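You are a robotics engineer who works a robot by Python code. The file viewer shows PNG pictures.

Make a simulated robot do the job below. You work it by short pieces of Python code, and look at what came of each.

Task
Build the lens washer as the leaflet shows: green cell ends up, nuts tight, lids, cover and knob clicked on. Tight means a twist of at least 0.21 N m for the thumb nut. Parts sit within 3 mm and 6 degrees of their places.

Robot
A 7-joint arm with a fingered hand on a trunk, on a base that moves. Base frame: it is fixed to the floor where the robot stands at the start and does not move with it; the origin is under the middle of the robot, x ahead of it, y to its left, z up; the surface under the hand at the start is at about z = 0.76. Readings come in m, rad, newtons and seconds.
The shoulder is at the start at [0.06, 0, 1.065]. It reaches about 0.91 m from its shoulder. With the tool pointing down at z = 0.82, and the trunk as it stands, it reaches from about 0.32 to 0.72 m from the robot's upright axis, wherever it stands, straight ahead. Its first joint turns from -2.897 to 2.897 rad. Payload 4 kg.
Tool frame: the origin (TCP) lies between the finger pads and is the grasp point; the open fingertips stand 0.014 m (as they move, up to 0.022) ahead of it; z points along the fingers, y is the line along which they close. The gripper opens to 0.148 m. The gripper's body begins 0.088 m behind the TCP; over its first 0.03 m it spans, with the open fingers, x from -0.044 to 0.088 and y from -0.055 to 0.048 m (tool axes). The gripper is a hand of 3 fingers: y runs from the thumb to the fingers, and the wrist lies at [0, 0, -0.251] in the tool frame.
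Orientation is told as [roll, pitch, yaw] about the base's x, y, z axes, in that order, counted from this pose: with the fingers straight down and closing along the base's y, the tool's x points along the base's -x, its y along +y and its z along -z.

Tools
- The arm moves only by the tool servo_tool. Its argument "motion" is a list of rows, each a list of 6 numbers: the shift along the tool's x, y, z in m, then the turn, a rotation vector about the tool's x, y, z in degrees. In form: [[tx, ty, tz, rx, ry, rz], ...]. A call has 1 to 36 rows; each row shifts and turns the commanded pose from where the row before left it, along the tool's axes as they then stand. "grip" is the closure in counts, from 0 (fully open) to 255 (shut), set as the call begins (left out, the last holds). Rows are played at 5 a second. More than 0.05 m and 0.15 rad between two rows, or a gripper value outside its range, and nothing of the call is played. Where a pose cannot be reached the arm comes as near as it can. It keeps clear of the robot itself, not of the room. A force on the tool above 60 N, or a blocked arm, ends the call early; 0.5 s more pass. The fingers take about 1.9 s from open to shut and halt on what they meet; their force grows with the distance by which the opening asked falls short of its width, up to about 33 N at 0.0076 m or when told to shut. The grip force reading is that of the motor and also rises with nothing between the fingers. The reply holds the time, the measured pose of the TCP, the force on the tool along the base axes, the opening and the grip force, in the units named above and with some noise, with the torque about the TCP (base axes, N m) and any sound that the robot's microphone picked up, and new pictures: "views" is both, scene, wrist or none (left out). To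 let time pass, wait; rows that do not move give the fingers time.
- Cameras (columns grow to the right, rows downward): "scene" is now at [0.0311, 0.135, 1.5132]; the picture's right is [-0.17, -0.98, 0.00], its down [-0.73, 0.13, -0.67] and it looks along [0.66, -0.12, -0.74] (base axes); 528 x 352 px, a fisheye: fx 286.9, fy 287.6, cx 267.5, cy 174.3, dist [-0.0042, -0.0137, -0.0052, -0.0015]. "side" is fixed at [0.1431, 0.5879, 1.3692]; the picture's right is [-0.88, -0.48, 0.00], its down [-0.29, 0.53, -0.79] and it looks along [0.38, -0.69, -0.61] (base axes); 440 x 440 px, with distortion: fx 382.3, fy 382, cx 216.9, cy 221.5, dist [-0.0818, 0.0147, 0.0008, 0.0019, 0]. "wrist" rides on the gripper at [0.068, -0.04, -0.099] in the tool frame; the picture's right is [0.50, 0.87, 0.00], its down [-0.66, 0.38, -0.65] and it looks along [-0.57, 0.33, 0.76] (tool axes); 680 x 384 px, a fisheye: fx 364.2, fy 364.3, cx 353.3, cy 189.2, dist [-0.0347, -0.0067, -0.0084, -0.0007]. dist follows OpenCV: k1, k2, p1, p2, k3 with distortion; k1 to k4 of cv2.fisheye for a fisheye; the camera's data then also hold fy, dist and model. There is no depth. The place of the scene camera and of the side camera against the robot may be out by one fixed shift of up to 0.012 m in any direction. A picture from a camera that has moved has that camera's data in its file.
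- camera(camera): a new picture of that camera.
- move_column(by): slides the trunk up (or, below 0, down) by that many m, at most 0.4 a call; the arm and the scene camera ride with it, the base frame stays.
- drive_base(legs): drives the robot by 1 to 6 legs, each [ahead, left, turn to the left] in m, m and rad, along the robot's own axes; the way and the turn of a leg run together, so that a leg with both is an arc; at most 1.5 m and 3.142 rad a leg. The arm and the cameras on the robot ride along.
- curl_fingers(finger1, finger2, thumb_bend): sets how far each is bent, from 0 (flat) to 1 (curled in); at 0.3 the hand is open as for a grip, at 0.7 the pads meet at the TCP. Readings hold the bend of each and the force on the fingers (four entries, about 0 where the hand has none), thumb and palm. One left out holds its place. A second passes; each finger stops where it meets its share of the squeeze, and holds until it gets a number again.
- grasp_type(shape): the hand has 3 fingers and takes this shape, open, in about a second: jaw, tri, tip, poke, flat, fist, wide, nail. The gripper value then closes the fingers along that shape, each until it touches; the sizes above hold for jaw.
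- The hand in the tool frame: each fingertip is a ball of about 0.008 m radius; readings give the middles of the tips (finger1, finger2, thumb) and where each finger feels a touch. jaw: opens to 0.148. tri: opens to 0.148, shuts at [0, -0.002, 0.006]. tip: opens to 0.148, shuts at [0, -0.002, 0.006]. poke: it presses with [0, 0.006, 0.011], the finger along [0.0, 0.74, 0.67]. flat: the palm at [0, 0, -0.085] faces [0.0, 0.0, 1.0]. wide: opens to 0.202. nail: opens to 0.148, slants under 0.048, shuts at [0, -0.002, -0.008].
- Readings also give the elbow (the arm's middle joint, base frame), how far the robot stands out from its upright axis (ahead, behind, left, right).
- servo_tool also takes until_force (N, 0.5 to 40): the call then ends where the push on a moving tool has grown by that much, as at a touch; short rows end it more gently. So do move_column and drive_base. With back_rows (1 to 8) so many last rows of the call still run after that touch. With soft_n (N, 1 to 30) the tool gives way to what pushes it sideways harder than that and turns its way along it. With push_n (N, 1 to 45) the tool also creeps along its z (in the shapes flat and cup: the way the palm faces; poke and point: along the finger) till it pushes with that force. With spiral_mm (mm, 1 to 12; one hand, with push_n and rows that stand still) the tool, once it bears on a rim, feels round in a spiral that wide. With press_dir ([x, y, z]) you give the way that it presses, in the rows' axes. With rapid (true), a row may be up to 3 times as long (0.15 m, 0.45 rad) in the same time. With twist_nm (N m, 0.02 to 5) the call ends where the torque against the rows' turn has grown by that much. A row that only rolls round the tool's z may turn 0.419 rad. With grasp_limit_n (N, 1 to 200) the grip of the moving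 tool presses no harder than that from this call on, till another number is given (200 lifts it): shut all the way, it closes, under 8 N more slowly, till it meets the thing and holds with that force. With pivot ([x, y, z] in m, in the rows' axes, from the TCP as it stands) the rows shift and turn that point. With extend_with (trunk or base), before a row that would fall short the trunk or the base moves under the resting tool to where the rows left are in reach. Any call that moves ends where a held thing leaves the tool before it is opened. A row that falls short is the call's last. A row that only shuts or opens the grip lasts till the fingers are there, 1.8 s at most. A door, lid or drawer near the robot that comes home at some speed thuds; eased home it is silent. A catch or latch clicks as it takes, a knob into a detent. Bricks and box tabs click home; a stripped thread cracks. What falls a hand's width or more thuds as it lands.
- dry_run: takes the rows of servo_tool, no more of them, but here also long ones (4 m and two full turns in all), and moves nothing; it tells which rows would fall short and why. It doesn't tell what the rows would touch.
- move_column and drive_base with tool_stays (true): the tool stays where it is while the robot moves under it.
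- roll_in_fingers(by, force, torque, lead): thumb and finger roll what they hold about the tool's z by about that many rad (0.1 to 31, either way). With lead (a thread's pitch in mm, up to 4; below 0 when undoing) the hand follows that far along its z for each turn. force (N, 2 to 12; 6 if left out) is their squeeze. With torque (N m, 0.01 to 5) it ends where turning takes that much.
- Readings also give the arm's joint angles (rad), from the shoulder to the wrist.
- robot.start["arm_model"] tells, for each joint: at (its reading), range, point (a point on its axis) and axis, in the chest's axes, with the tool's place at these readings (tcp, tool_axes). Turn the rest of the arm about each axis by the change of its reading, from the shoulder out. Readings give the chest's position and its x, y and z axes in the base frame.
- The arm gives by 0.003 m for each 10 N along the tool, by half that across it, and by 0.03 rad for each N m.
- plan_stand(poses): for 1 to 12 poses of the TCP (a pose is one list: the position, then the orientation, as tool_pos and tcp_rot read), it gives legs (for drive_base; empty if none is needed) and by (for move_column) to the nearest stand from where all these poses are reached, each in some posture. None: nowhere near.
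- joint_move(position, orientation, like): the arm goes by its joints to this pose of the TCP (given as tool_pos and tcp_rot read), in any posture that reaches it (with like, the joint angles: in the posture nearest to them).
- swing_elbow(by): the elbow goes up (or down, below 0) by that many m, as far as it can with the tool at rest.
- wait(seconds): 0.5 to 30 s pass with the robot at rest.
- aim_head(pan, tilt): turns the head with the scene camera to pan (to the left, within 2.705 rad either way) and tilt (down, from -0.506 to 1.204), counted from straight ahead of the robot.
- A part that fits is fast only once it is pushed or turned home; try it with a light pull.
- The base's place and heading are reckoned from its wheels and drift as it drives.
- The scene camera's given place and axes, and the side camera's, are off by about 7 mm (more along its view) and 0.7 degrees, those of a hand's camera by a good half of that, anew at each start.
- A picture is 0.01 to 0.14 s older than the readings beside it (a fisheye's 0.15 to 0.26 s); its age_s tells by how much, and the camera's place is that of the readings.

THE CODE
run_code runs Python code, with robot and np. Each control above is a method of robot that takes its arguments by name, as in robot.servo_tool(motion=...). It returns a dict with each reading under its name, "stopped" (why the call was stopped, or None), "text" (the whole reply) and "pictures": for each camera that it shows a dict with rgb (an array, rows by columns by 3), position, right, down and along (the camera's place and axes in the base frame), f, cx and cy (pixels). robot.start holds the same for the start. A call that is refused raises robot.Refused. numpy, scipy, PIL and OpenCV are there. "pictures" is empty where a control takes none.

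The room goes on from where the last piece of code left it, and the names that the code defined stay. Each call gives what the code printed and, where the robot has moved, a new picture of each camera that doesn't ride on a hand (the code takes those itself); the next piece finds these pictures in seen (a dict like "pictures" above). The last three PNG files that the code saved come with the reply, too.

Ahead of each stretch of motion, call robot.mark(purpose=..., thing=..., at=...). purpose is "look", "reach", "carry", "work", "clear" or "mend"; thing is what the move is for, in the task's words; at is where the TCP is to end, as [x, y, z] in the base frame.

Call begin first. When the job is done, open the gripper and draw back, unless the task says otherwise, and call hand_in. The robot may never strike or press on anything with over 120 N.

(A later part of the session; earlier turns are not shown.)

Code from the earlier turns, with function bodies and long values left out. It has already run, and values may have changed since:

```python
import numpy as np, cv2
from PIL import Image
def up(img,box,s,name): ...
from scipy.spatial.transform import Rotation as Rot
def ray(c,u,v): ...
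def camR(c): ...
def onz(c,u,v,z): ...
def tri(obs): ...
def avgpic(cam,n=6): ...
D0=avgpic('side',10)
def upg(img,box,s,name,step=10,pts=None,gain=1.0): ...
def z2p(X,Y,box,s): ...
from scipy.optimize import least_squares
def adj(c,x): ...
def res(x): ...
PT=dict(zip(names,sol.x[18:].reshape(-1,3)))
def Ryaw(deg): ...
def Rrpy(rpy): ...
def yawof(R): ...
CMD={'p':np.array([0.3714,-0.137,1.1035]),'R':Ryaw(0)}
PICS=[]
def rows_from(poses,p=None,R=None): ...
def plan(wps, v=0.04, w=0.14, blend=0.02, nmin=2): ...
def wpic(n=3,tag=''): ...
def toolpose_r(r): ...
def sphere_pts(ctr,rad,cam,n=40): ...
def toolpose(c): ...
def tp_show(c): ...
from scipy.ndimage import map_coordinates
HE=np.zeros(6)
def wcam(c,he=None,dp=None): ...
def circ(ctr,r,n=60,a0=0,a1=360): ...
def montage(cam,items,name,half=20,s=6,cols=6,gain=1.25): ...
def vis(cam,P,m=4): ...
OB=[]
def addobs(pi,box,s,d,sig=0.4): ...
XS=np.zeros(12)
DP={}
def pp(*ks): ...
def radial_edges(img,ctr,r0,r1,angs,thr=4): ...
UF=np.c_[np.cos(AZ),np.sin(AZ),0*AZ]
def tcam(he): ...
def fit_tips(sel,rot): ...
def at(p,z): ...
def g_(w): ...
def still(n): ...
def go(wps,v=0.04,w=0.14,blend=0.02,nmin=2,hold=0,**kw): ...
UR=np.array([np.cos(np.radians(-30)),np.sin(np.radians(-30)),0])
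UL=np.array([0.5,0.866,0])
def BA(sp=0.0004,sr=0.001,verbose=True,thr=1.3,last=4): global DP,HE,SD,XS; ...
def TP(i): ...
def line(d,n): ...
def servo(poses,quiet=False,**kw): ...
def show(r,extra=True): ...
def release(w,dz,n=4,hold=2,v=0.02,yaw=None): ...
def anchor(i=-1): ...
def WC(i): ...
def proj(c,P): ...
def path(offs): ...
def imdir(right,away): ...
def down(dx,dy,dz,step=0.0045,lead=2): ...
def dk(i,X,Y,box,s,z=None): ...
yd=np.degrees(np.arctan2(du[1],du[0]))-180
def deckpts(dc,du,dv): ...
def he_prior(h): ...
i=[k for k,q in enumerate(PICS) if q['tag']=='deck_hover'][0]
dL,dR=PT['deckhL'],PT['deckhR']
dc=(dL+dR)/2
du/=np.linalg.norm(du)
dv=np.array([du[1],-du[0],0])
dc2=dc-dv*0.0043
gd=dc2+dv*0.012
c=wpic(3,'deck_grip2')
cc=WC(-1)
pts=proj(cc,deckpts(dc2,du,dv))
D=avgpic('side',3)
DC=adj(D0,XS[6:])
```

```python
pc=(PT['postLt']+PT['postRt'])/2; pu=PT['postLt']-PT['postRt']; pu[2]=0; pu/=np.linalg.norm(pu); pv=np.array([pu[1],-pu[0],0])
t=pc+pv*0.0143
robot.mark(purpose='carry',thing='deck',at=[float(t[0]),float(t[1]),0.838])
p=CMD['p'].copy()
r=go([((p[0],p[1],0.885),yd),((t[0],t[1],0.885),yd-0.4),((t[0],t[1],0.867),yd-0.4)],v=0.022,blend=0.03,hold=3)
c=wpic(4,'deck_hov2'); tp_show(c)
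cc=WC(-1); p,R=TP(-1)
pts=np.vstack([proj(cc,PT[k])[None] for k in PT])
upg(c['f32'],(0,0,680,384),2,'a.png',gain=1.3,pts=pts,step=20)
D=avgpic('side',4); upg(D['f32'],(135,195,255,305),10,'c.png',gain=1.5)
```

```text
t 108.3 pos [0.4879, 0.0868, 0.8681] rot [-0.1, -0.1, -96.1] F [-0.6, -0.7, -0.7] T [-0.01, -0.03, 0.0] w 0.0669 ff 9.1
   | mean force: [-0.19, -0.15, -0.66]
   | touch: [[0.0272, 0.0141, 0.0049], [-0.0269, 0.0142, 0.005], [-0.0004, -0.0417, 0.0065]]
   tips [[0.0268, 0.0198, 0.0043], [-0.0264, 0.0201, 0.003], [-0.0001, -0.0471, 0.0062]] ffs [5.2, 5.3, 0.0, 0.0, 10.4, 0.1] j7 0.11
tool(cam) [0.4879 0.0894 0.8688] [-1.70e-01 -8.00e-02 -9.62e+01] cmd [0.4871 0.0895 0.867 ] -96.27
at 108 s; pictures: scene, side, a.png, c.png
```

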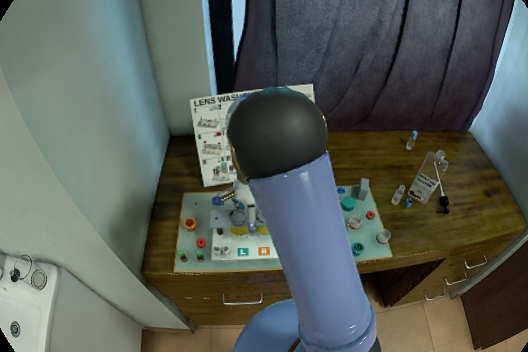

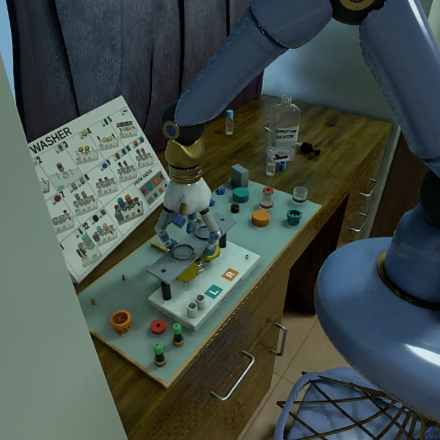

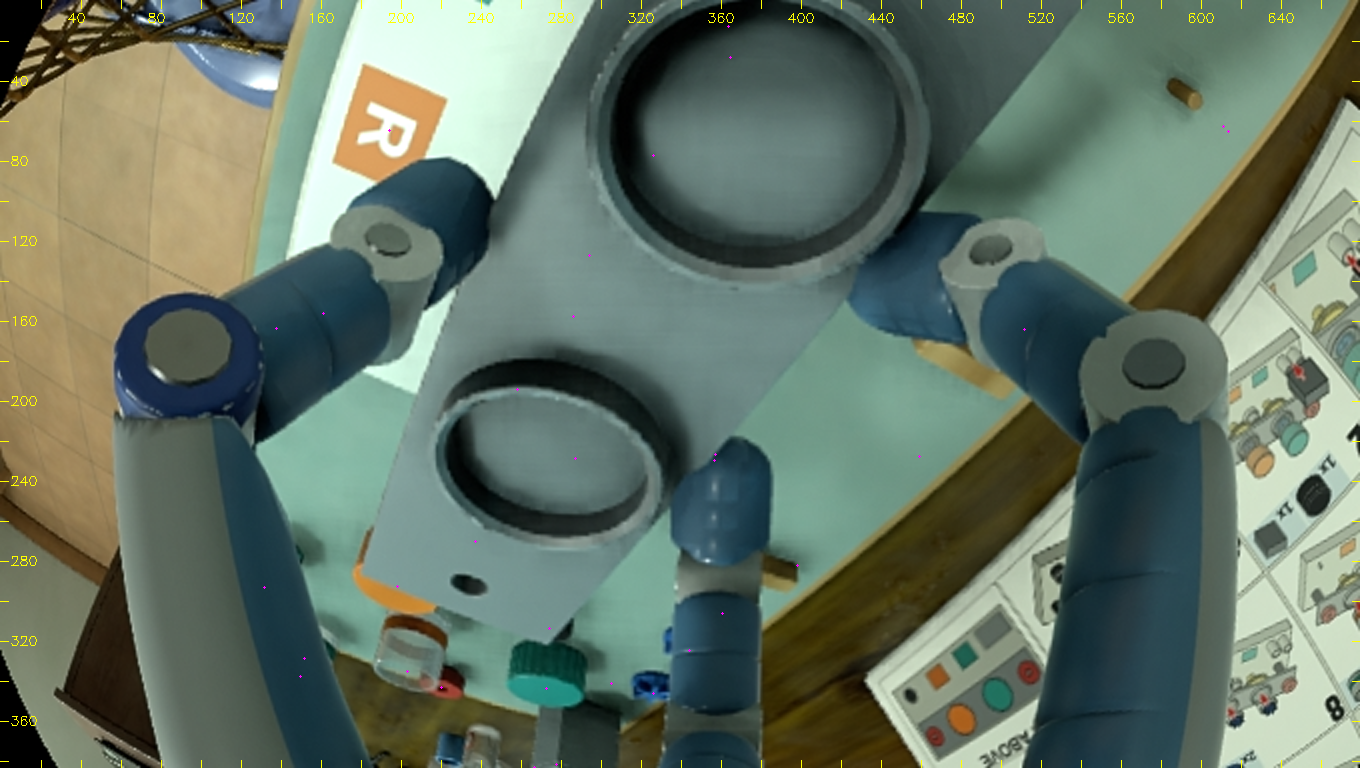

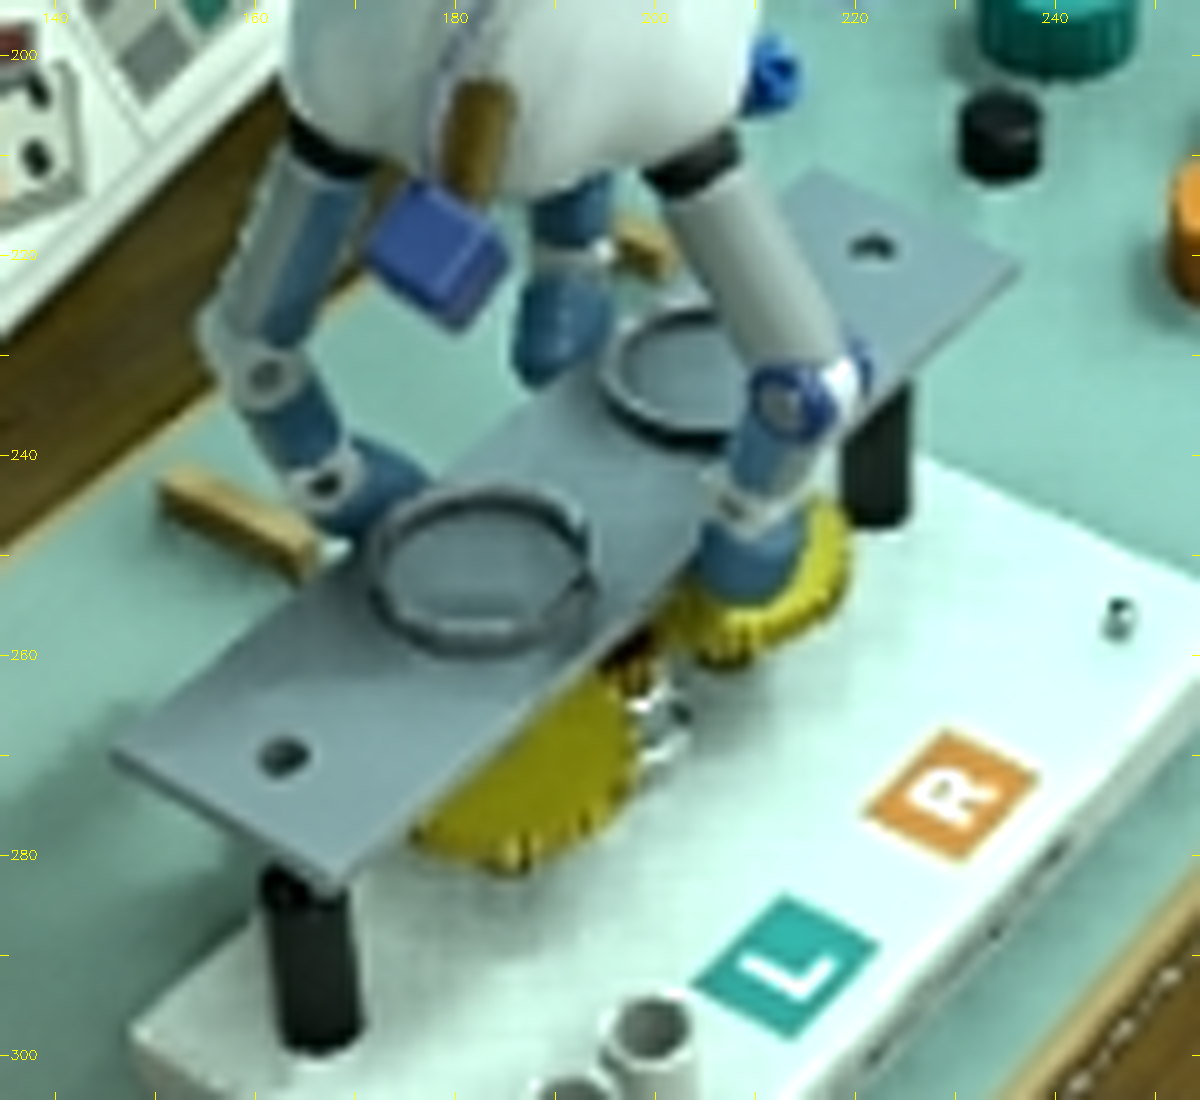

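```python
def edge_snap(cam,P,T,rng=3.0,minmag=3.0):
    # P: 3D edge points, T: tangents -> image edge points and normals
    img=cv2.GaussianBlur(cam['f32'],(0,0),0.7); H,W=img.shape[:2]
    q=proj(cam,P); t=proj(cam,P+T*1e-4)-q; t/=np.linalg.norm(t,axis=1)[:,None]+1e-12; n=np.c_[-t[:,1],t[:,0]]
    s=np.arange(-rng,rng+0.01,0.25); out=[]
    for k in range(len(P)):
        if not(3<q[k,0]<W-4 and 3<q[k,1]<H-4): continue
        pr=0
        for o in(-1,0,1):
            uv=q[k]+s[:,None]*n[k]+o*t[k]
            pr=pr+np.stack([map_coordinates(img[...,j],[uv[:,1],uv[:,0]],order=1,mode='nearest') for j in range(3)],1)/3
        g=np.linalg.norm(np.gradient(pr,0.25,axis=0),axis=1); j=np.argmax(g)
        if g[j]<minmag or j in(0,len(s)-1): continue
        w=np.clip(g-0.6*g[j],0,None)*(np.abs(s-s[j])<1.3); d=(w*s).sum()/w.sum()
        out.append((k,*(q[k]+d*n[k]),*n[k]))
    return np.array(out).reshape(-1,5)
def circT(ctr,r,n=40,a0=0,a1=360):
    t=np.radians(np.linspace(a0,a1,n,endpoint=False)); return np.asarray(ctr)+r*np.c_[np.cos(t),np.sin(t),0*t],np.c_[-np.sin(t),np.cos(t),0*t]
def lineT(a,b,n):
    a=np.array(a,float);b=np.array(b,float); return a+(b-a)*np.linspace(0,1,n)[:,None],np.tile((b-a)/np.linalg.norm(b-a),(n,1))
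iw=len(PICS)-1
addobs(iw,(0,0),2,{'R':(391,126),'nutR':(441,689),'lidT':(546,689)},0.7)
BA(sp=0.0007,sr=0.0025,last=1)
DC=adj(D0,XS[6:]); DC['f32']=D['f32']
for k in('postLt','postRt','postLb','postRb'):
    o=[o for o in OB if o[0]=='D' and o[1]==k][0]; print(k,np.round(proj(DC,PT[k])-o[2:4],2))
# deck frame: x along (to left), y = toward far side * -1
def deckT(x): return Rot.from_euler('zyx',[x[3],x[4],x[5]]).as_matrix()
Rb=np.array([pu,-pv,[0,0,1]]).T
def dw(x,P): return pc+x[:3]+(np.asarray(P)@deckT(x).T)@Rb.T
hw=0.028
sideobs=[((0.096,0,0),(285,757)),((-0.096,0,0),(872,249)),((0.112,-hw,0),(108,755)),((0.112,hw,0),(331,872)),((-0.112,hw,0),(1021,265)),((-0.112,-hw,0),(815,170)),((0.037,0,0.006),(482,565))]
wobs=[((-0.096,0,0),(468,585)),((-0.112,hw,0),(364,577)),((-0.112,-hw,0),(548,642))]
parts=[circT((0.037,0,0.006),0.0198,30,100,260),circT((-0.037,0,0.006),0.0198,24,100,260),lineT((0.06,hw,0),(0.015,hw,0),12),lineT((-0.03,hw,0),(-0.09,hw,0),12),lineT((0.08,-hw,0),(0.055,-hw,0),8),lineT((0.01,-hw,0),(-0.015,-hw,0),8),lineT((-0.06,-hw,0),(-0.09,-hw,0),6)]
MP=np.vstack([a for a,b in parts]); MT=np.vstack([b for a,b in parts])
x=np.r_[0,0,0.013,0,0,0,np.zeros(6)]; E=None
for it in range(4):
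    def f(x):
        cw=wcam(PICS[iw],None,DP[iw]+x[6:]); r=[]
        for P_,uv in sideobs: r+=list((proj(DC,dw(x,P_))-z2p(*uv,(135,195),10))/0.35)
        for P_,uv in wobs: r+=list((proj(cw,dw(x,P_))-z2p(*uv,(0,0),2))/0.6)
        if E is not None: r+=list(((proj(cw,dw(x,MP[E[:,0].astype(int)]))-E[:,1:3])*E[:,3:]).sum(1)/1.5)
        return np.r_[r,x[6:9]/0.0005,x[9:]/0.002]
    s=least_squares(f,x,loss='soft_l1',x_scale=0.002); x=s.x
    cw=wcam(PICS[iw],None,DP[iw]+x[6:]); E=edge_snap(cw,dw(x,MP),(MT@deckT(x).T)@Rb.T,rng=4 if it==0 else 2.5)
    print(np.round(x[:3]*1e3,2),np.round(np.degrees(x[3:6]),2),np.round(x[6:9]*1e3,2),np.std(s.fun).round(2))
print('hole L - post',np.round((dw(x,(0.096,0,-0.005))-PT['postLt'])*1e3,1),'hole R - post',np.round((dw(x,(-0.096,0,-0.005))-PT['postRt'])*1e3,1))
print(np.round(s.fun[:20],1))
upg(cw['f32'],(150,0,550,330),3,'a.png',gain=1.3,pts=proj(cw,dw(x,MP)),step=20)
```

```text
HE mm [-0.93  1.45  4.7 ] deg [ 0.02 -0.19 -0.17] sd [0.42 0.36 0.3 ] [0.08 0.09 0.1 ] rms 0.64
 pic 27 deck_hov2 [-0.14 -0.59 -0.02] [0.08 0.03 0.03]
  res 5 impA [0.7 1.4]
  res 17 postRb [-1.6 -0.2]
  res 20 cov1 [0.1 1.9]
postLt [-0.27  0.3 ]
postRt [-0.01 -0.1 ]
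postLb [ 0.13 -0.07]
postRb [-0.03 -0.34]
[ 2.23  0.06 11.33] [-0.44  1.02  0.89] [ 0.03  0.63 -0.96] 1.23
[ 1.04  1.9  13.29] [-0.12  0.49  0.39] [-0.25  0.44 -1.41] 0.76
[ 0.89  2.1  13.52] [-0.06  0.39  0.46] [-0.29  0.47 -1.43] 0.7
[ 0.89  2.1  13.52] [-0.06  0.39  0.46] [-0.29  0.47 -1.43] 0.7
hole L - post [0.7 1.7 7.9] hole R - post [0.6 2.2 9.2]
[-1.6  0.4  0.3 -0.   0.9 -2.4  1.2  0.2  0.1 -2.4 -0.9  0.2 -0.6 -1.
  0.6  0.8 -5.1 -1.   0.7  0.5]
at 108 s; pictures: a.png
```

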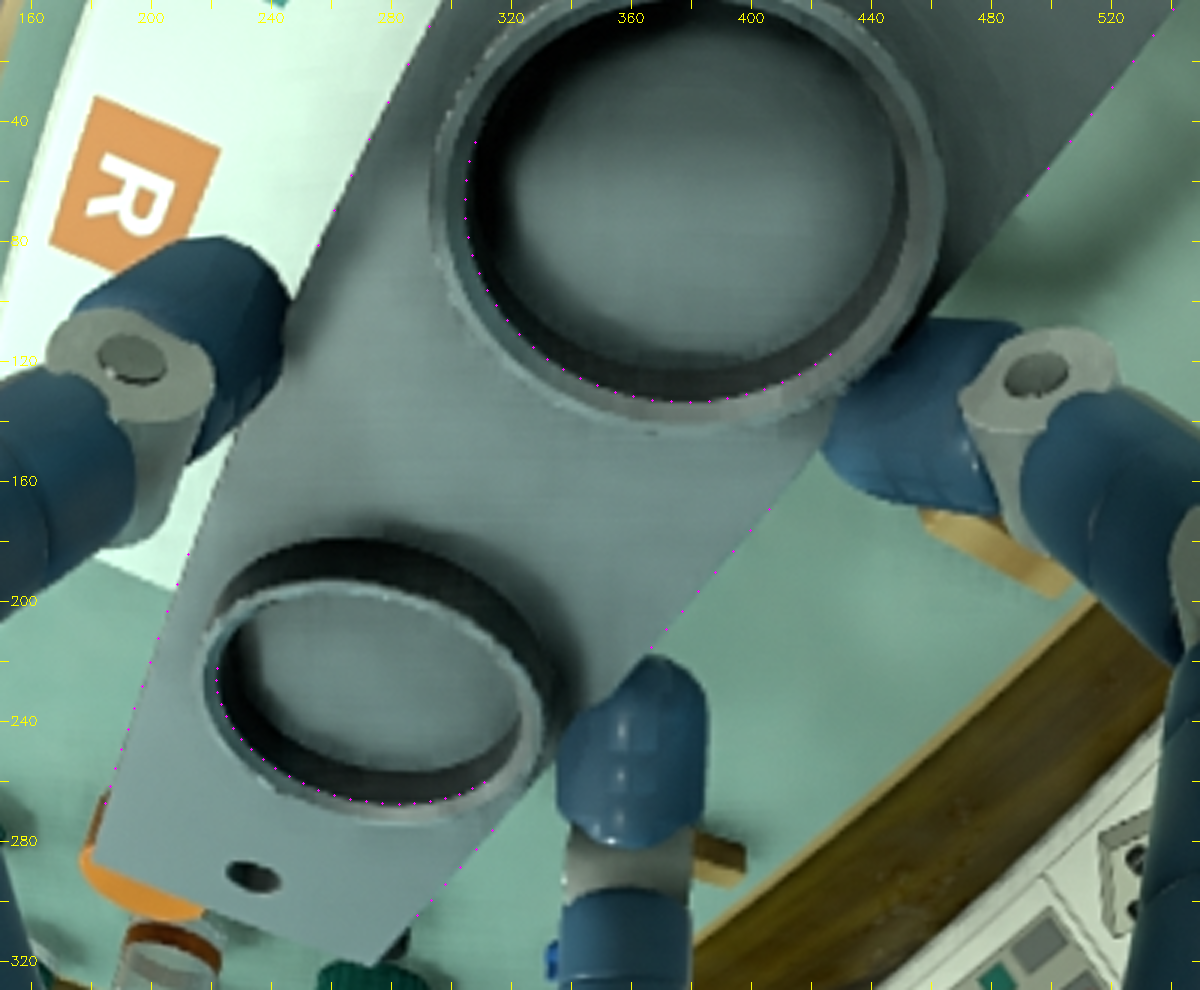

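```python
CMD['p']=TP(-1)[0].copy()
r=servo(down(-0.0007,-0.0019,-0.035,step=0.0035),until_force=3.5)
c=wpic(3,'deck_in'); tp_show(c)
upg(c['f32'],(150,0,550,380),3,'a.png',gain=1.3,step=20)
D=avgpic('side',4); upg(D['f32'],(135,195,255,305),10,'c.png',gain=1.5)
```

```text
t 111.3 pos [0.4869, 0.0849, 0.8374] rot [-0.1, -0.1, -96.1] F [0.2, -0.6, -0.5] T [0.01, -0.01, 0.02] w 0.0669 ff 8.8
   | touch: [[0.0262, 0.0143, 0.0036], [-0.0266, 0.0142, 0.0036], [0.0003, -0.042, 0.006]]
   | stopped in row 12: the force on the tool changed by as much as was asked; the commanded pose now lies on the row's line, as far along as the tool got
   tips [[0.0259, 0.02, 0.0044], [-0.0264, 0.0201, 0.003], [-0.0001, -0.0471, 0.0062]] ffs [5.4, 5.5, 0.0, 0.0, 10.9, 0.0] j7 0.086
tool(cam) [0.4868 0.0873 0.8382] [ -0.1   -0.13 -96.2 ] cmd [0.487  0.0869 0.8374] -96.27
at 111 s; pictures: scene, side, a.png, c.png
```

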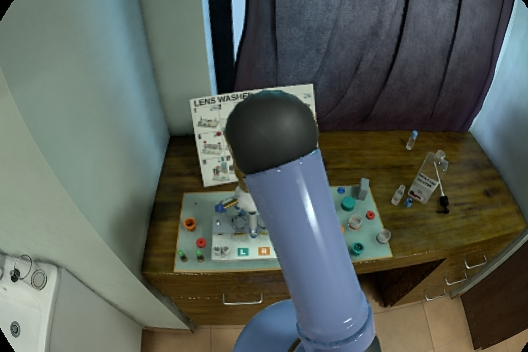

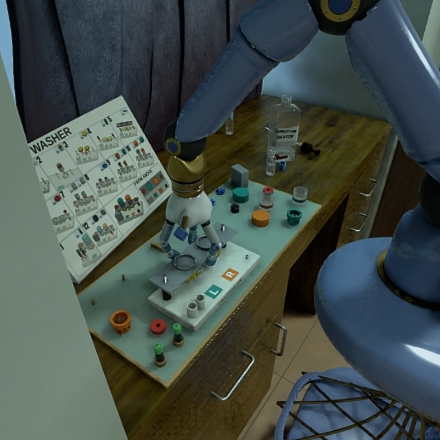

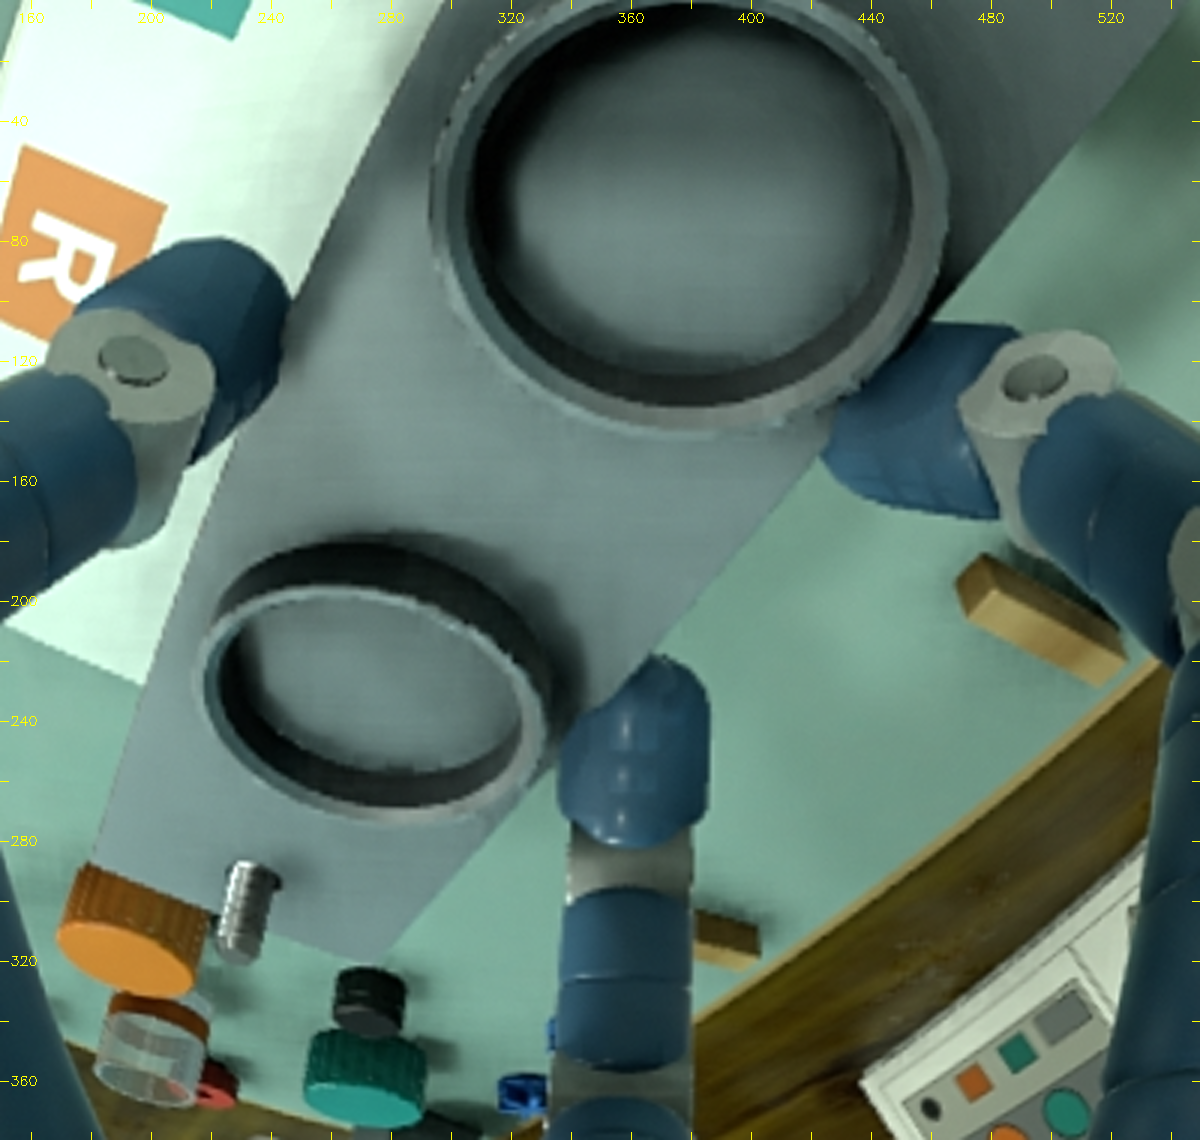

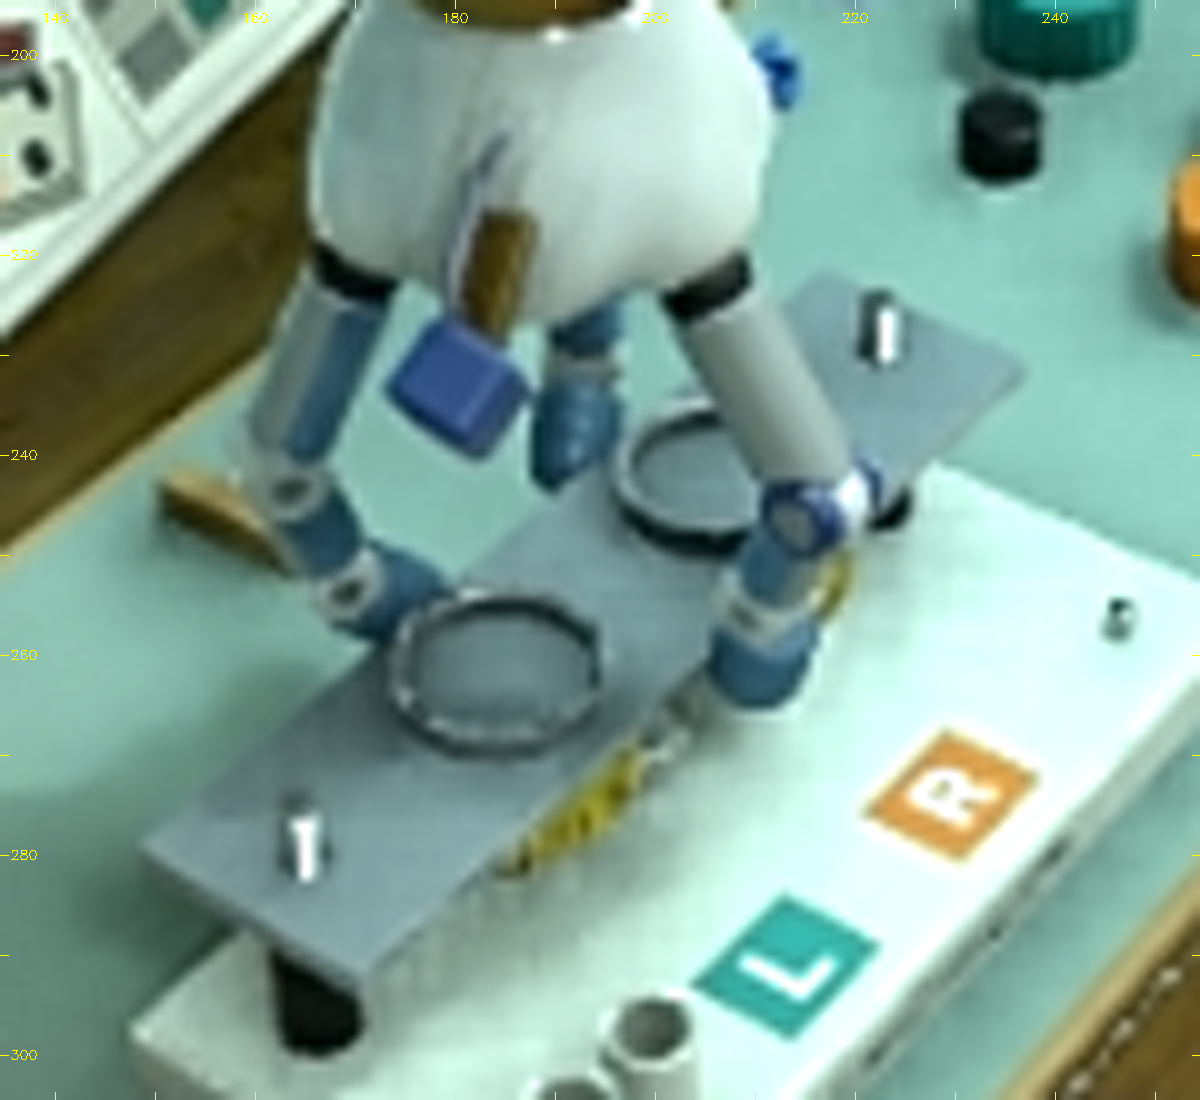

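```python
pp('nutL','nutR','impA','knob','lidO','lidT','baskO','baskT','cupO','cupT','cellA','cellB','pin','tubeA','tubeB')
cc=WC(5); n=PT['nutL']
pts=np.vstack([proj(cc,circ(n,0.015,40)),proj(cc,circ(n,0.004,16)),proj(cc,circ(n-[0,0,0.012],0.015,40)),proj(cc,circ(at(n,0.768),0.015,40))])
a=upg(cc['f32'],(585,25,665,110),8,None,gain=1.5,pts=pts)
i=[k for k,q in enumerate(PICS) if q['tag']=='spB_hover'][0]; cc=WC(i); n=PT['nutR']
pts=np.vstack([proj(cc,circ(n,0.015,40)),proj(cc,circ(n,0.004,16)),proj(cc,circ(n-[0,0,0.012],0.015,40)),proj(cc,circ(at(n,0.768),0.015,40))])
b=upg(cc['f32'],(355,170,435,255),8,None,gain=1.3,pts=pts)
Image.fromarray(np.hstack([a,b])).save('a.png')
i=[k for k,q in enumerate(PICS) if q['tag']=='spB_in'][0]; cc=WC(i)
pts=proj(cc,PT['postLt']-np.outer(np.arange(0,0.0201,0.002),[0,0,1])+np.r_[imdir(0,0),0]+[0.004*np.cos(np.radians(143.5)),0.004*np.sin(np.radians(143.5)),0])
upg(cc['f32'],(320,165,385,255),11,'b.png',gain=0.9,pts=pts)
```

```text
nutL [0.4625 0.2469 0.7842] [0.5 0.6 0.7]
nutR [ 0.4711 -0.2893  0.7842] [0.8 0.7 0.7]
impA [ 0.5906 -0.1649  0.7791] [0.6 0.6 0.7]
knob [ 0.5148 -0.1687  0.7833] [0.6 0.5 0.7]
lidO [ 0.4351 -0.1568  0.7912] [0.6 0.5 0.8]
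lidT [ 0.5283 -0.2286  0.7913] [0.8 0.9 0.8]
baskO [0.5255 0.277  0.7985] [0.5 0.6 0.7]
baskT [ 0.3615 -0.1977  0.7985] [0.9 1.4 0.7]
cupO [ 0.4485 -0.2234  0.8063] [1.7 1.4 3.2]
cupT [ 0.3795 -0.2944  0.8063] [2.6 4.2 3.2]
cellA [0.4193 0.3011 0.8186] [0.6 0.8 0.7]
cellB [0.4142 0.251  0.8186] [0.5 0.7 0.7]
pin [0.3958 0.0072 0.7997] [0.6 0.6 0.8]
tubeA [0.4167 0.1978 0.8166] [0.5 0.7 0.7]
tubeB [0.4141 0.174  0.8166] [0.5 0.6 0.7]
at 111 s; pictures: a.png, b.png
```

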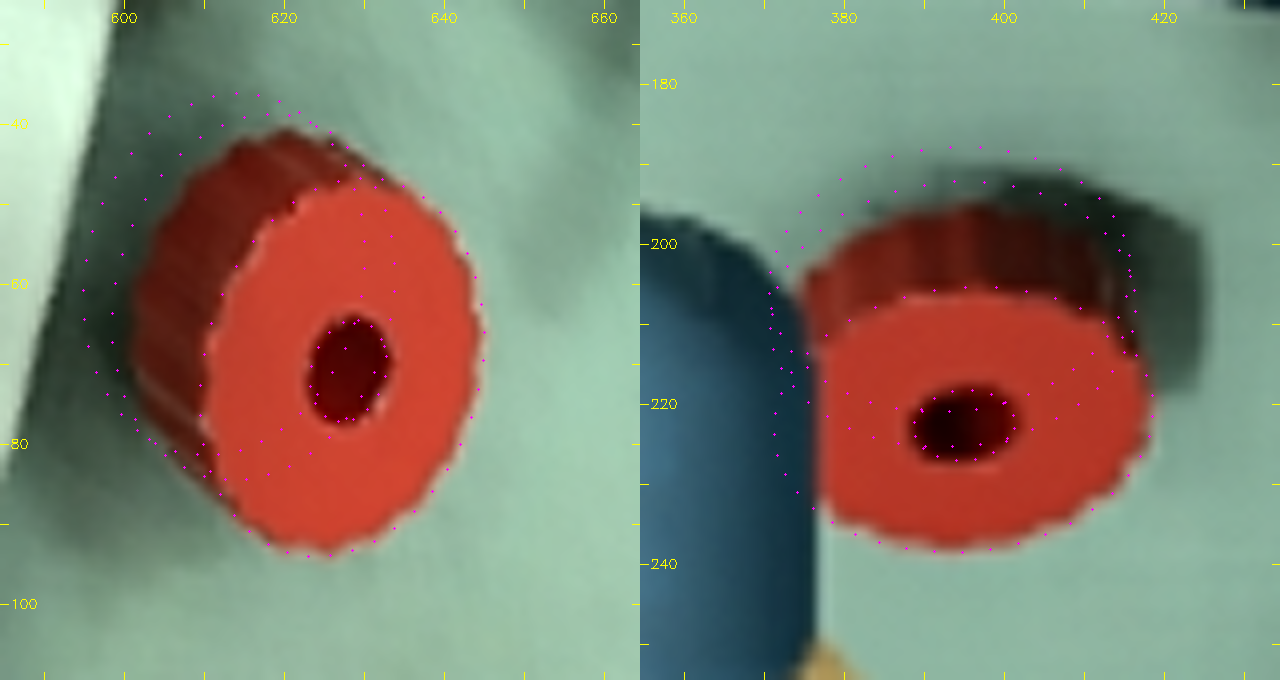

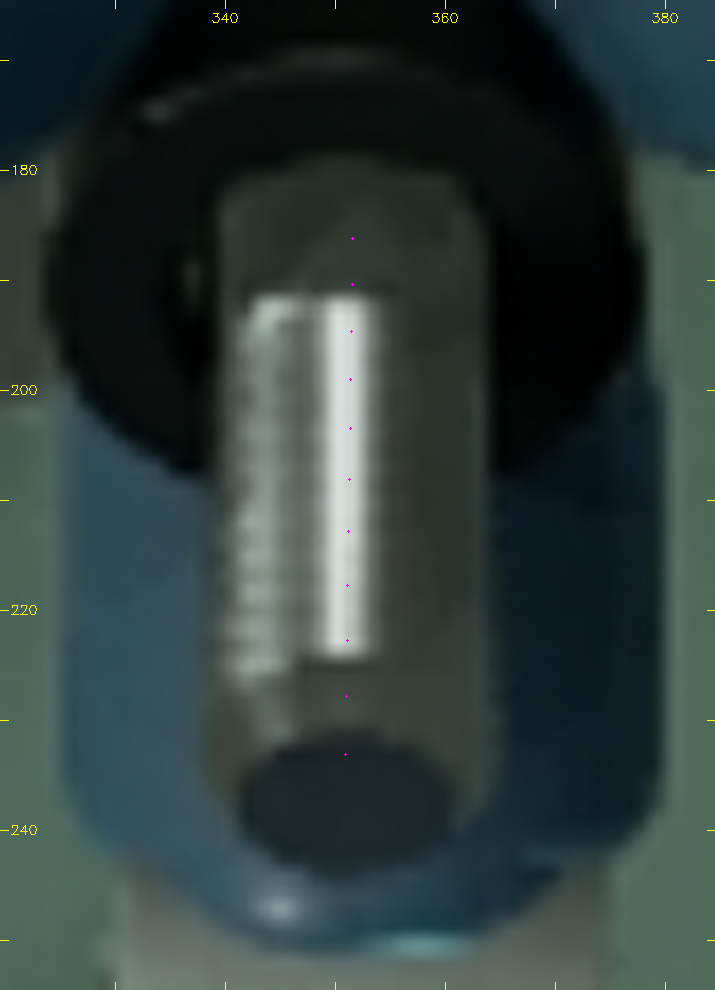

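```python
tc=tcam(HE)
def onx(u,v,x): d=ray(tc,u,v); return tc['position']+d*(x-tc['position'][0])/d[0]
FK=[]
for r_,a,b in [(0.0146,(361,368),(570,309)),(0.0225,(301,355),(516,287)),(0.030,(266,349),(478,271)),(0.0436,(204,346),(409,247)),(0.0593,(154,347),(326,214)),(0.082,(181,347),(230,171))]:
    A=onx(*z2p(*a,(0,0),2),0.0115); B=onx(*z2p(*b,(0,0),2),0.0105)
    FK.append([r_,-A[1],A[2],-B[1],B[2]]); print(np.round(FK[-1],4),np.hypot(*(A-B)[1:]).round(4),np.hypot(-B[1]-r_,B[2]-0.006).round(4))
FK=np.array(FK)
def hand_spheres(w):
    r_=w/2+0.008; k=[np.interp(r_,FK[:,0],FK[:,j]) for j in range(1,5)]
    base=np.array([0.038,-0.088]); pip=np.array(k[:2]); dip=np.array(k[2:]); tip=np.array([r_,0.006])
    tip=tip+(dip-tip)/np.linalg.norm(dip-tip)*0.003
    S=[]
    for a,b,ra in((base,pip,0.011),(pip,dip,0.0105),(dip,tip,0.0107)):
        for t in np.linspace(0,1,7): S.append([*(a+(b-a)*t),ra])
    S+=[[*pip,0.0135],[*dip,0.012]]; S=np.array(S)
    out=[np.c_[np.outer(S[:,0],u[:2]),S[:,1],S[:,2]] for u in UF]
    out.append([[0.074,-0.043,-0.105,0.02],[0,0,-0.13,0.05]])
    return np.vstack(out)
def d_cyl(P,c,r,z0,z1):
    a=np.hypot(P[:,0]-c[0],P[:,1]-c[1])-r; b=np.maximum(z0-P[:,2],P[:,2]-z1)
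    return np.where((a>0)|(b>0),np.hypot(np.maximum(a,0),np.maximum(b,0)),np.maximum(a,b))
def d_box(P,c,u,hu,hv,z0,z1):
    q=P[:,:2]-np.array(c[:2]); a=np.abs(q@u[:2])-hu; b=np.abs(q@[u[1],-u[0]])-hv; e=np.maximum(z0-P[:,2],P[:,2]-z1)
    M=np.c_[a,b,e]; return np.where(M.max(1)>0,np.linalg.norm(np.maximum(M,0),axis=1),M.max(1))
MAT=0.768
pc=(PT['postLt']+PT['postRt'])/2; pu=PT['postLt']-PT['postRt']; pu[2]=0; pu/=np.linalg.norm(pu); pv=np.array([pu[1],-pu[0],0])
def buv(p): return np.round([(p-pc)@pu,(p-pc)@pv],4)
print({k:buv(PT[k]).tolist() for k in('cBL','cBR','cFL','cFR','tubeA','tubeB','pin','seat','axLt','axRt')})
cv_c=(PT['cov1']+PT['cov2']+PT['cov3']+PT['cov4'])/4; cv_u=(PT['cov3']+PT['cov4']-PT['cov1']-PT['cov2']); cv_u[2]=0; print('cover',cv_c,np.linalg.norm(cv_u)/2,np.linalg.norm((PT['cov2']+PT['cov3']-PT['cov1']-PT['cov4'])[:2])/2,np.degrees(np.arctan2(cv_u[1],cv_u[0]))); cv_u/=np.linalg.norm(cv_u)
DECK=0.8355
OBST={'base':('b',pc-pv*0.029,pu,0.120,0.060,MAT,0.7911),'deck':('b',pc,pu,0.112,0.028,DECK-0.005,DECK),
 'postL':('c',PT['postLt'],0.004,0.79,0.853),'postR':('c',PT['postRt'],0.004,0.79,0.853),
 'spL':('c',PT['postLt'],0.009,0.79,0.83),'spR':('c',PT['postRt'],0.009,0.79,0.83),
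 'ringL':('c',pc+pu*0.037,0.023,DECK,DECK+0.006),'ringR':('c',pc-pu*0.037,0.023,DECK,DECK+0.006),
 'gearL':('c',pc+pu*0.037,0.028,0.814,0.823),'gearR':('c',pc-pu*0.037,0.028,0.814,0.823),
 'tubeA':('c',PT['tubeA'],0.0105,0.79,0.8166),'tubeB':('c',PT['tubeB'],0.0105,0.79,0.8166),
 'cover':('b',cv_c,cv_u,0.026,0.013,MAT,0.824),'leaflet':('b',np.array([0.76,0.02,0]),np.array([-0.06,0.998,0]),0.22,0.05,0.76,0.85)}
for k,rr in dict(nutL=.015,nutR=.015,impA=.013,impB=.013,knob=.012,lidO=.0235,lidT=.0235,baskO=.02,baskT=.02,cupO=.0195,cupT=.0195,cellA=.0075,cellB=.0075).items(): OBST[k]=('c',PT[k].copy(),rr,MAT,PT[k][2])
for k in('cellA','cellB'): OBST[k+'_h']=('c',PT[k].copy(),0.0115,MAT,MAT+0.012)
OBST['bottle1']=('c',np.array([0.515,-0.415,0]),0.02,0.76,0.85); OBST['bottle2']=('c',np.array([0.52,-0.52,0]),0.06,0.76,0.98)
def clear(p,yaw,w,skip=(),lift=0.0):
    H=hand_spheres(w); best=(9,None)
    for dz in np.arange(0,lift+1e-6,0.006):
        P=np.array(p)+[0,0,dz]+H[:,:3]@Ryaw(yaw).T
        for k,o in OBST.items():
            if k in skip: continue
            d=((d_cyl if o[0]=='c' else d_box)(P,*o[1:])-H[:,3]).min()
            if d<best[0]: best=(d,k)
    return round(best[0]*1e3,1),best[1]
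def scan(p,w,skip=(),lift=0.06,ys=range(-120,1,10)):
    print([(y,)+clear(p,y,w,skip,lift) for y in ys])
scan(at(PT['nutL'],0.786),0.038,('nutL',),ys=range(-120,1,5))
scan(at(PT['nutR'],0.786),0.040,('nutR',))
```

```text
[ 0.0146  0.0468 -0.042   0.0262 -0.0166] 0.0327 0.0254
[ 0.0225  0.0532 -0.0437  0.034  -0.0169] 0.033 0.0257
[ 0.03    0.0569 -0.045   0.0395 -0.0171] 0.0329 0.025
[ 0.0436  0.0631 -0.0482  0.0492 -0.0184] 0.0329 0.025
[ 0.0593  0.068  -0.0512  0.0615 -0.0191] 0.0328 0.0252
[ 0.082   0.0653 -0.0497  0.0776 -0.0189] 0.0331 0.0253
{'cBL': [0.1188, 0.0304], 'cBR': [-0.1185, 0.0302], 'cFL': [0.1181, -0.0869], 'cFR': [-0.1203, -0.0879], 'tubeA': [0.0998, -0.0677], 'tubeB': [0.0759, -0.0677], 'pin': [-0.0919, -0.0676], 'seat': [-0.0003, 0.0003], 'axLt': [0.0361, -0.0001], 'axRt': [-0.0372, -0.0001]}
cover [ 0.56576991 -0.29425111  0.82326719] 0.048576289449707925 0.025591098993547168 -25.404038649148173
[(-120, np.float64(-13.5), 'deck'), (-115, np.float64(-13.5), 'deck'), (-110, np.float64(-13.5), 'deck'), (-105, np.float64(-13.5), 'deck'), (-100, np.float64(-13.5), 'deck'), (-95, np.float64(-13.5), 'deck'), (-90, np.float64(-13.5), 'deck'), (-85, np.float64(-13.5), 'deck'), (-80, np.float64(-10.2), 'deck'), (-75, np.float64(-6.6), 'deck'), (-70, np.float64(-2.7), 'deck'), (-65, np.float64(1.5), 'deck'), (-60, np.float64(3.6), 'base'), (-55, np.float64(1.4), 'tubeA'), (-50, np.float64(-0.8), 'tubeA'), (-45, np.float64(-2.5), 'base'), (-40, np.float64(-4.1), 'base'), (-35, np.float64(-5.5), 'base'), (-30, np.float64(-6.7), 'base'), (-25, np.float64(-7.6), 'base'), (-20, np.float64(-8.2), 'base'), (-15, np.float64(-8.5), 'base'), (-10, np.float64(-10.3), 'deck'), (-5, np.float64(-13.5), 'deck'), (0, np.float64(-13.5), 'deck')]
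[(-120, np.float64(15.4), 'lidT'), (-110, np.float64(13.3), 'lidT'), (-100, np.float64(12.9), 'lidT'), (-90, np.float64(14.5), 'lidT'), (-80, np.float64(15.2), 'cupO'), (-70, np.float64(8.7), 'cupO'), (-60, np.float64(2.8), 'cupO'), (-50, np.float64(-0.9), 'cupO'), (-40, np.float64(-2.0), 'cupO'), (-30, np.float64(-0.5), 'cover'), (-20, np.float64(3.9), 'cover'), (-10, np.float64(9.9), 'cover'), (0, np.float64(15.4), 'lidT')]
at 111 s; pictures: none, as the robot has not moved
```

```python
def scan(p,w,skip=(),lift=0.06,ys=range(-120,1,10)):
    print('; '.join('%d: %.1f %s'%((y,)+clear(p,y,w,skip,lift)) for y in ys))
print(clear(CMD['p'],-96.2,0.148,('deck',),0.03))
robot.mark(purpose='clear',thing='deck',at=[0.487,0.087,0.88])
r=robot.grasp_type(shape='tip'); show(r)
g=PT['nutL']
r=servo(path([(0,0,z) for z in (0.008,0.024,0.04)]),quiet=True)
robot.mark(purpose='reach',thing='thumb nut',at=[float(g[0]),float(g[1]),0.786])
r=go([((0.485,0.11,0.892),-92),((g[0],g[1],0.89),-61),((g[0],g[1],0.83),-61)],v=0.025,blend=0.03,hold=3,grip=g_(0.038))
c=wpic(3,'nutL_hover'); tp_show(c)
cc=WC(-1)
pts=np.vstack([proj(cc,circ(g,0.015,40)),proj(cc,circ(g,0.004,16))]+[proj(cc,PT[k])[None] for k in PT])
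upg(c['f32'],(0,0,680,384),2,'a.png',gain=1.2,pts=pts,step=20)
upg(c['f32'],(280,50,430,190),6,'b.png',gain=1.3,pts=pts)
```

```text
(np.float64(26.1), 'gearL')
t 112.2 pos [0.487, 0.085, 0.8372] rot [-0.1, -0.1, -96.1] F [0.4, 0.1, -0.8] T [0.01, -0.03, 0.01] w 0.1373 ff 0.0
   tips [[0.0681, 0.0389, 0.0066], [-0.0691, 0.0393, 0.0068], [0.0006, -0.08, 0.0056]] ffs [0.0, 0.0, 0.0, 0.1, 0.1, 0.1] j7 0.086
t 116.5 pos [0.461, 0.2447, 0.8315] rot [-0.2, 0.1, -61.0] F [0.1, -0.3, -0.3] T [-0.01, 0.01, 0.02] w 0.0369 ff 0.0
   | mean force: [0.01, 0.16, 0.1]
   tips [[0.0216, 0.0119, 0.0057], [-0.0223, 0.0123, 0.0068], [0.0003, -0.0267, 0.0062]] ffs [0.0, 0.0, 0.0, 0.0, 0.0, 0.0] j7 -0.044
tool(cam) [0.461  0.2466 0.8309] [ 1.000e-02  7.000e-02 -6.108e+01] cmd [0.4625 0.2469 0.83  ] -61.0
at 116 s; pictures: scene, side, a.png, b.png
```

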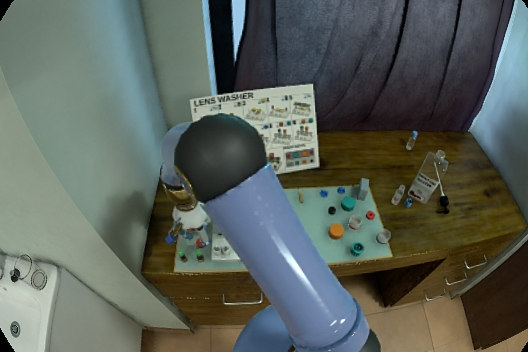

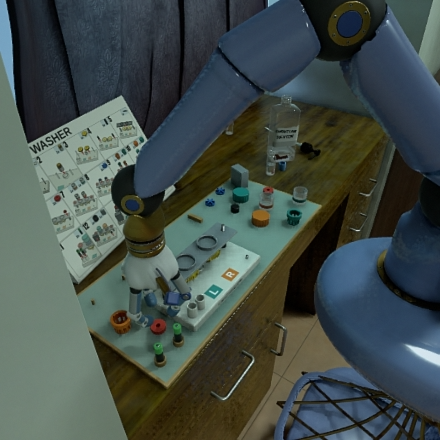

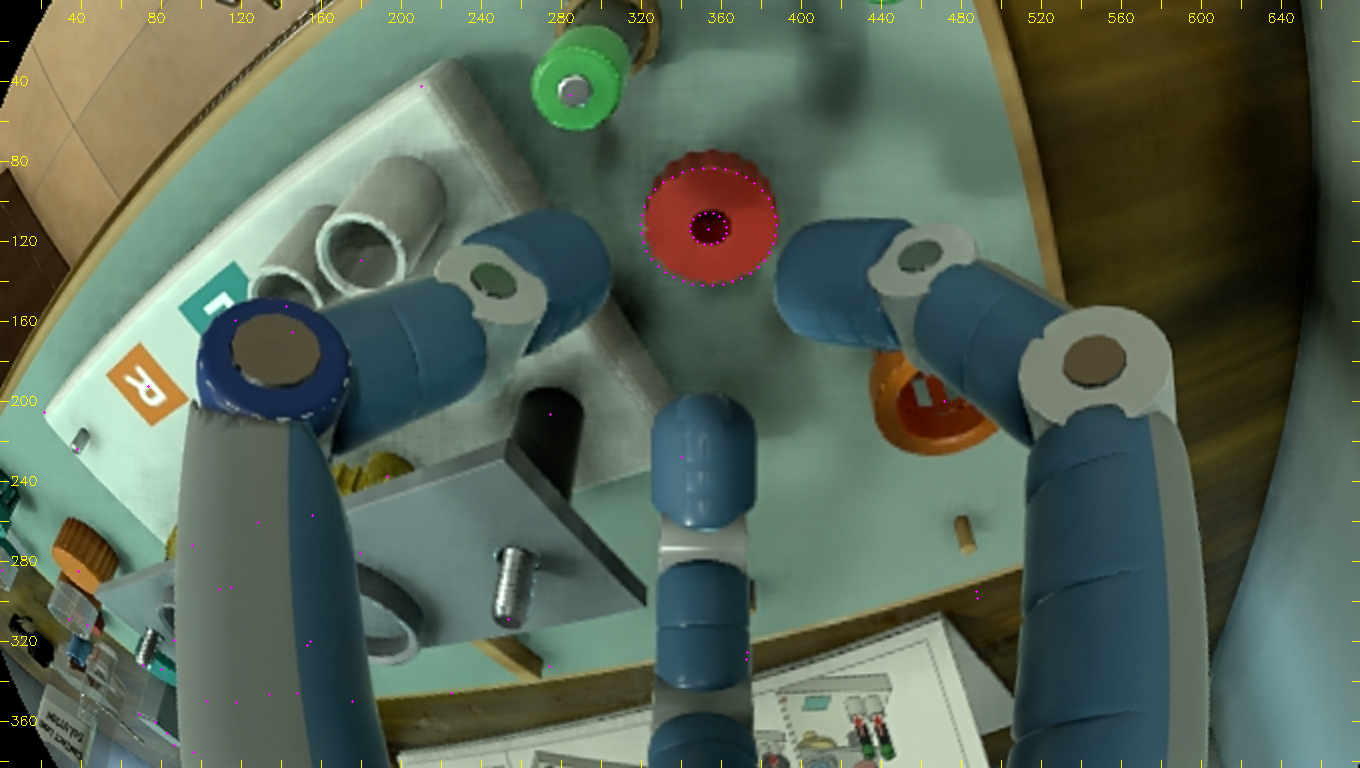

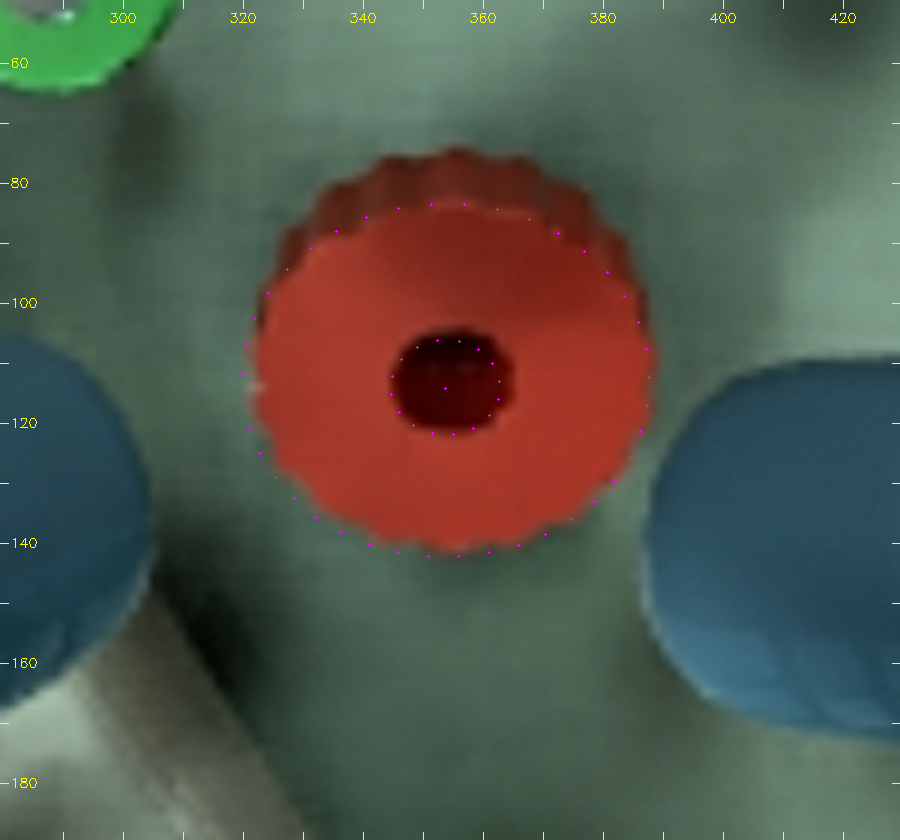

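```python
i=len(PICS)-1
addobs(i,(280,50),6,{'nutL':(453,381)},0.3)
addobs(i,(0,0),2,{'cellB':(574,90),'tubeA':(361,255),'R':(147,385),'postLb':(550,414),'pin':(77,448)},0.6)
OB[:]=[o for o in OB if not(o[0]==i and o[1]=='postLb')]
BA(sp=0.0007,sr=0.0025,last=1); pp('nutL','postLt','cellB','tubeA')
anchor(); g=PT['nutL']; a=PT['postLt']
r=go([((g[0],g[1],0.812),-61),((g[0],g[1],g[2]+0.0012),-61)],v=0.008,blend=0.008,hold=1,until_force=5)
ok=not r['stopped']
if ok:
    r=servo(still(3),grip=g_(0.015),grasp_limit_n=12)
    ok=0.023<r['gripper_width']<0.033
if ok:
    robot.mark(purpose='carry',thing='thumb nut',at=[float(a[0]),float(a[1]),0.868])
    r=go([((g[0],g[1],0.893),-61),((a[0],a[1],0.893),-61),((a[0],a[1],0.876),-61)],v=0.022,blend=0.02,hold=3)
c=wpic(4,'nutL_hov2'); tp_show(c)
cc=WC(-1); p,R=TP(-1)
pts=np.vstack([proj(cc,circ(a,0.004,16)),proj(cc,circ(at(a,DECK),0.0047,16)),proj(cc,circ(p+R@[0,0,0.0],0.015,24))]+[proj(cc,PT[k])[None] for k in PT])
upg(c['f32'],(0,0,680,384),2,'a.png',gain=1.2,pts=pts,step=20)
upg(c['f32'],(280,70,430,230),6,'b.png',gain=1.3,pts=pts)
D=avgpic('side',3); upg(D['f32'],(125,220,205,305),10,'c.png',gain=1.3)
```

```text
HE mm [-1.05  1.49  4.7 ] deg [ 0.02 -0.18 -0.19] sd [0.4  0.35 0.3 ] [0.08 0.09 0.09] rms 0.63
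 pic 29 nutL_hover [ 0.23 -0.48 -0.14] [0.   0.02 0.04]
  res 5 impA [0.7 1.4]
  res 17 postRb [-1.6 -0.3]
  res 20 cov1 [0.1 1.9]
nutL [0.4625 0.2471 0.7841] [0.4 0.5 0.6]
postLt [0.4837 0.187  0.8529] [0.4 0.5 0.5]
cellB [0.4143 0.2514 0.8184] [0.5 0.5 0.6]
tubeA [0.4165 0.1981 0.8165] [0.4 0.5 0.6]
t 118.9 pos [0.4645, 0.2467, 0.7849] rot [-0.2, 0.1, -61.0] F [-0.6, 0.4, 0.2] T [0.0, -0.01, 0.01] w 0.0378 ff 0.1
   tips [[0.023, 0.0134, 0.006], [-0.0235, 0.0124, 0.0066], [0.0003, -0.0267, 0.0062]] ffs [0.1, 0.1, 0.1, 0.1, 0.0, 0.0] j7 -0.049
t 120.1 pos [0.4645, 0.2466, 0.785] rot [-0.2, 0.1, -61.0] F [0.1, -0.2, 0.5] T [0.01, 0.05, -0.01] w 0.0276 ff 12.2
   | mean force: [-0.16, 0.0, -0.07]
   | touch: [[0.0121, 0.0072, 0.0051], [-0.0122, 0.0066, 0.0041], [-0.0001, -0.015, 0.0056]]
   tips [[0.0166, 0.0101, 0.0054], [-0.0165, 0.0104, 0.0044], [-0.0002, -0.0199, 0.0051]] ffs [10.4, 10.1, 0.1, 0.0, 9.9, 0.0] j7 -0.049
t 123.0 pos [0.4858, 0.1877, 0.8772] rot [-0.2, 0.1, -61.0] F [-0.4, 0.4, 0.9] T [0.0, -0.01, -0.04] w 0.0276 ff 12.2
   | mean force: [-0.24, -0.07, 0.4]
   | touch: [[0.012, 0.0072, 0.0052], [-0.0122, 0.0066, 0.0051], [0.0004, -0.0155, 0.0042]]
   tips [[0.0166, 0.0101, 0.0054], [-0.0165, 0.0104, 0.0044], [-0.0002, -0.0199, 0.0051]] ffs [10.5, 10.3, 0.0, 0.1, 9.8, 0.0] j7 -0.182
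tool(cam) [0.4845 0.1882 0.8771] [ 2.000e-02 -5.000e-02 -6.107e+01] cmd [0.4837 0.187  0.876 ] -61.0
at 123 s; pictures: scene, side, a.png, b.png, c.png
```

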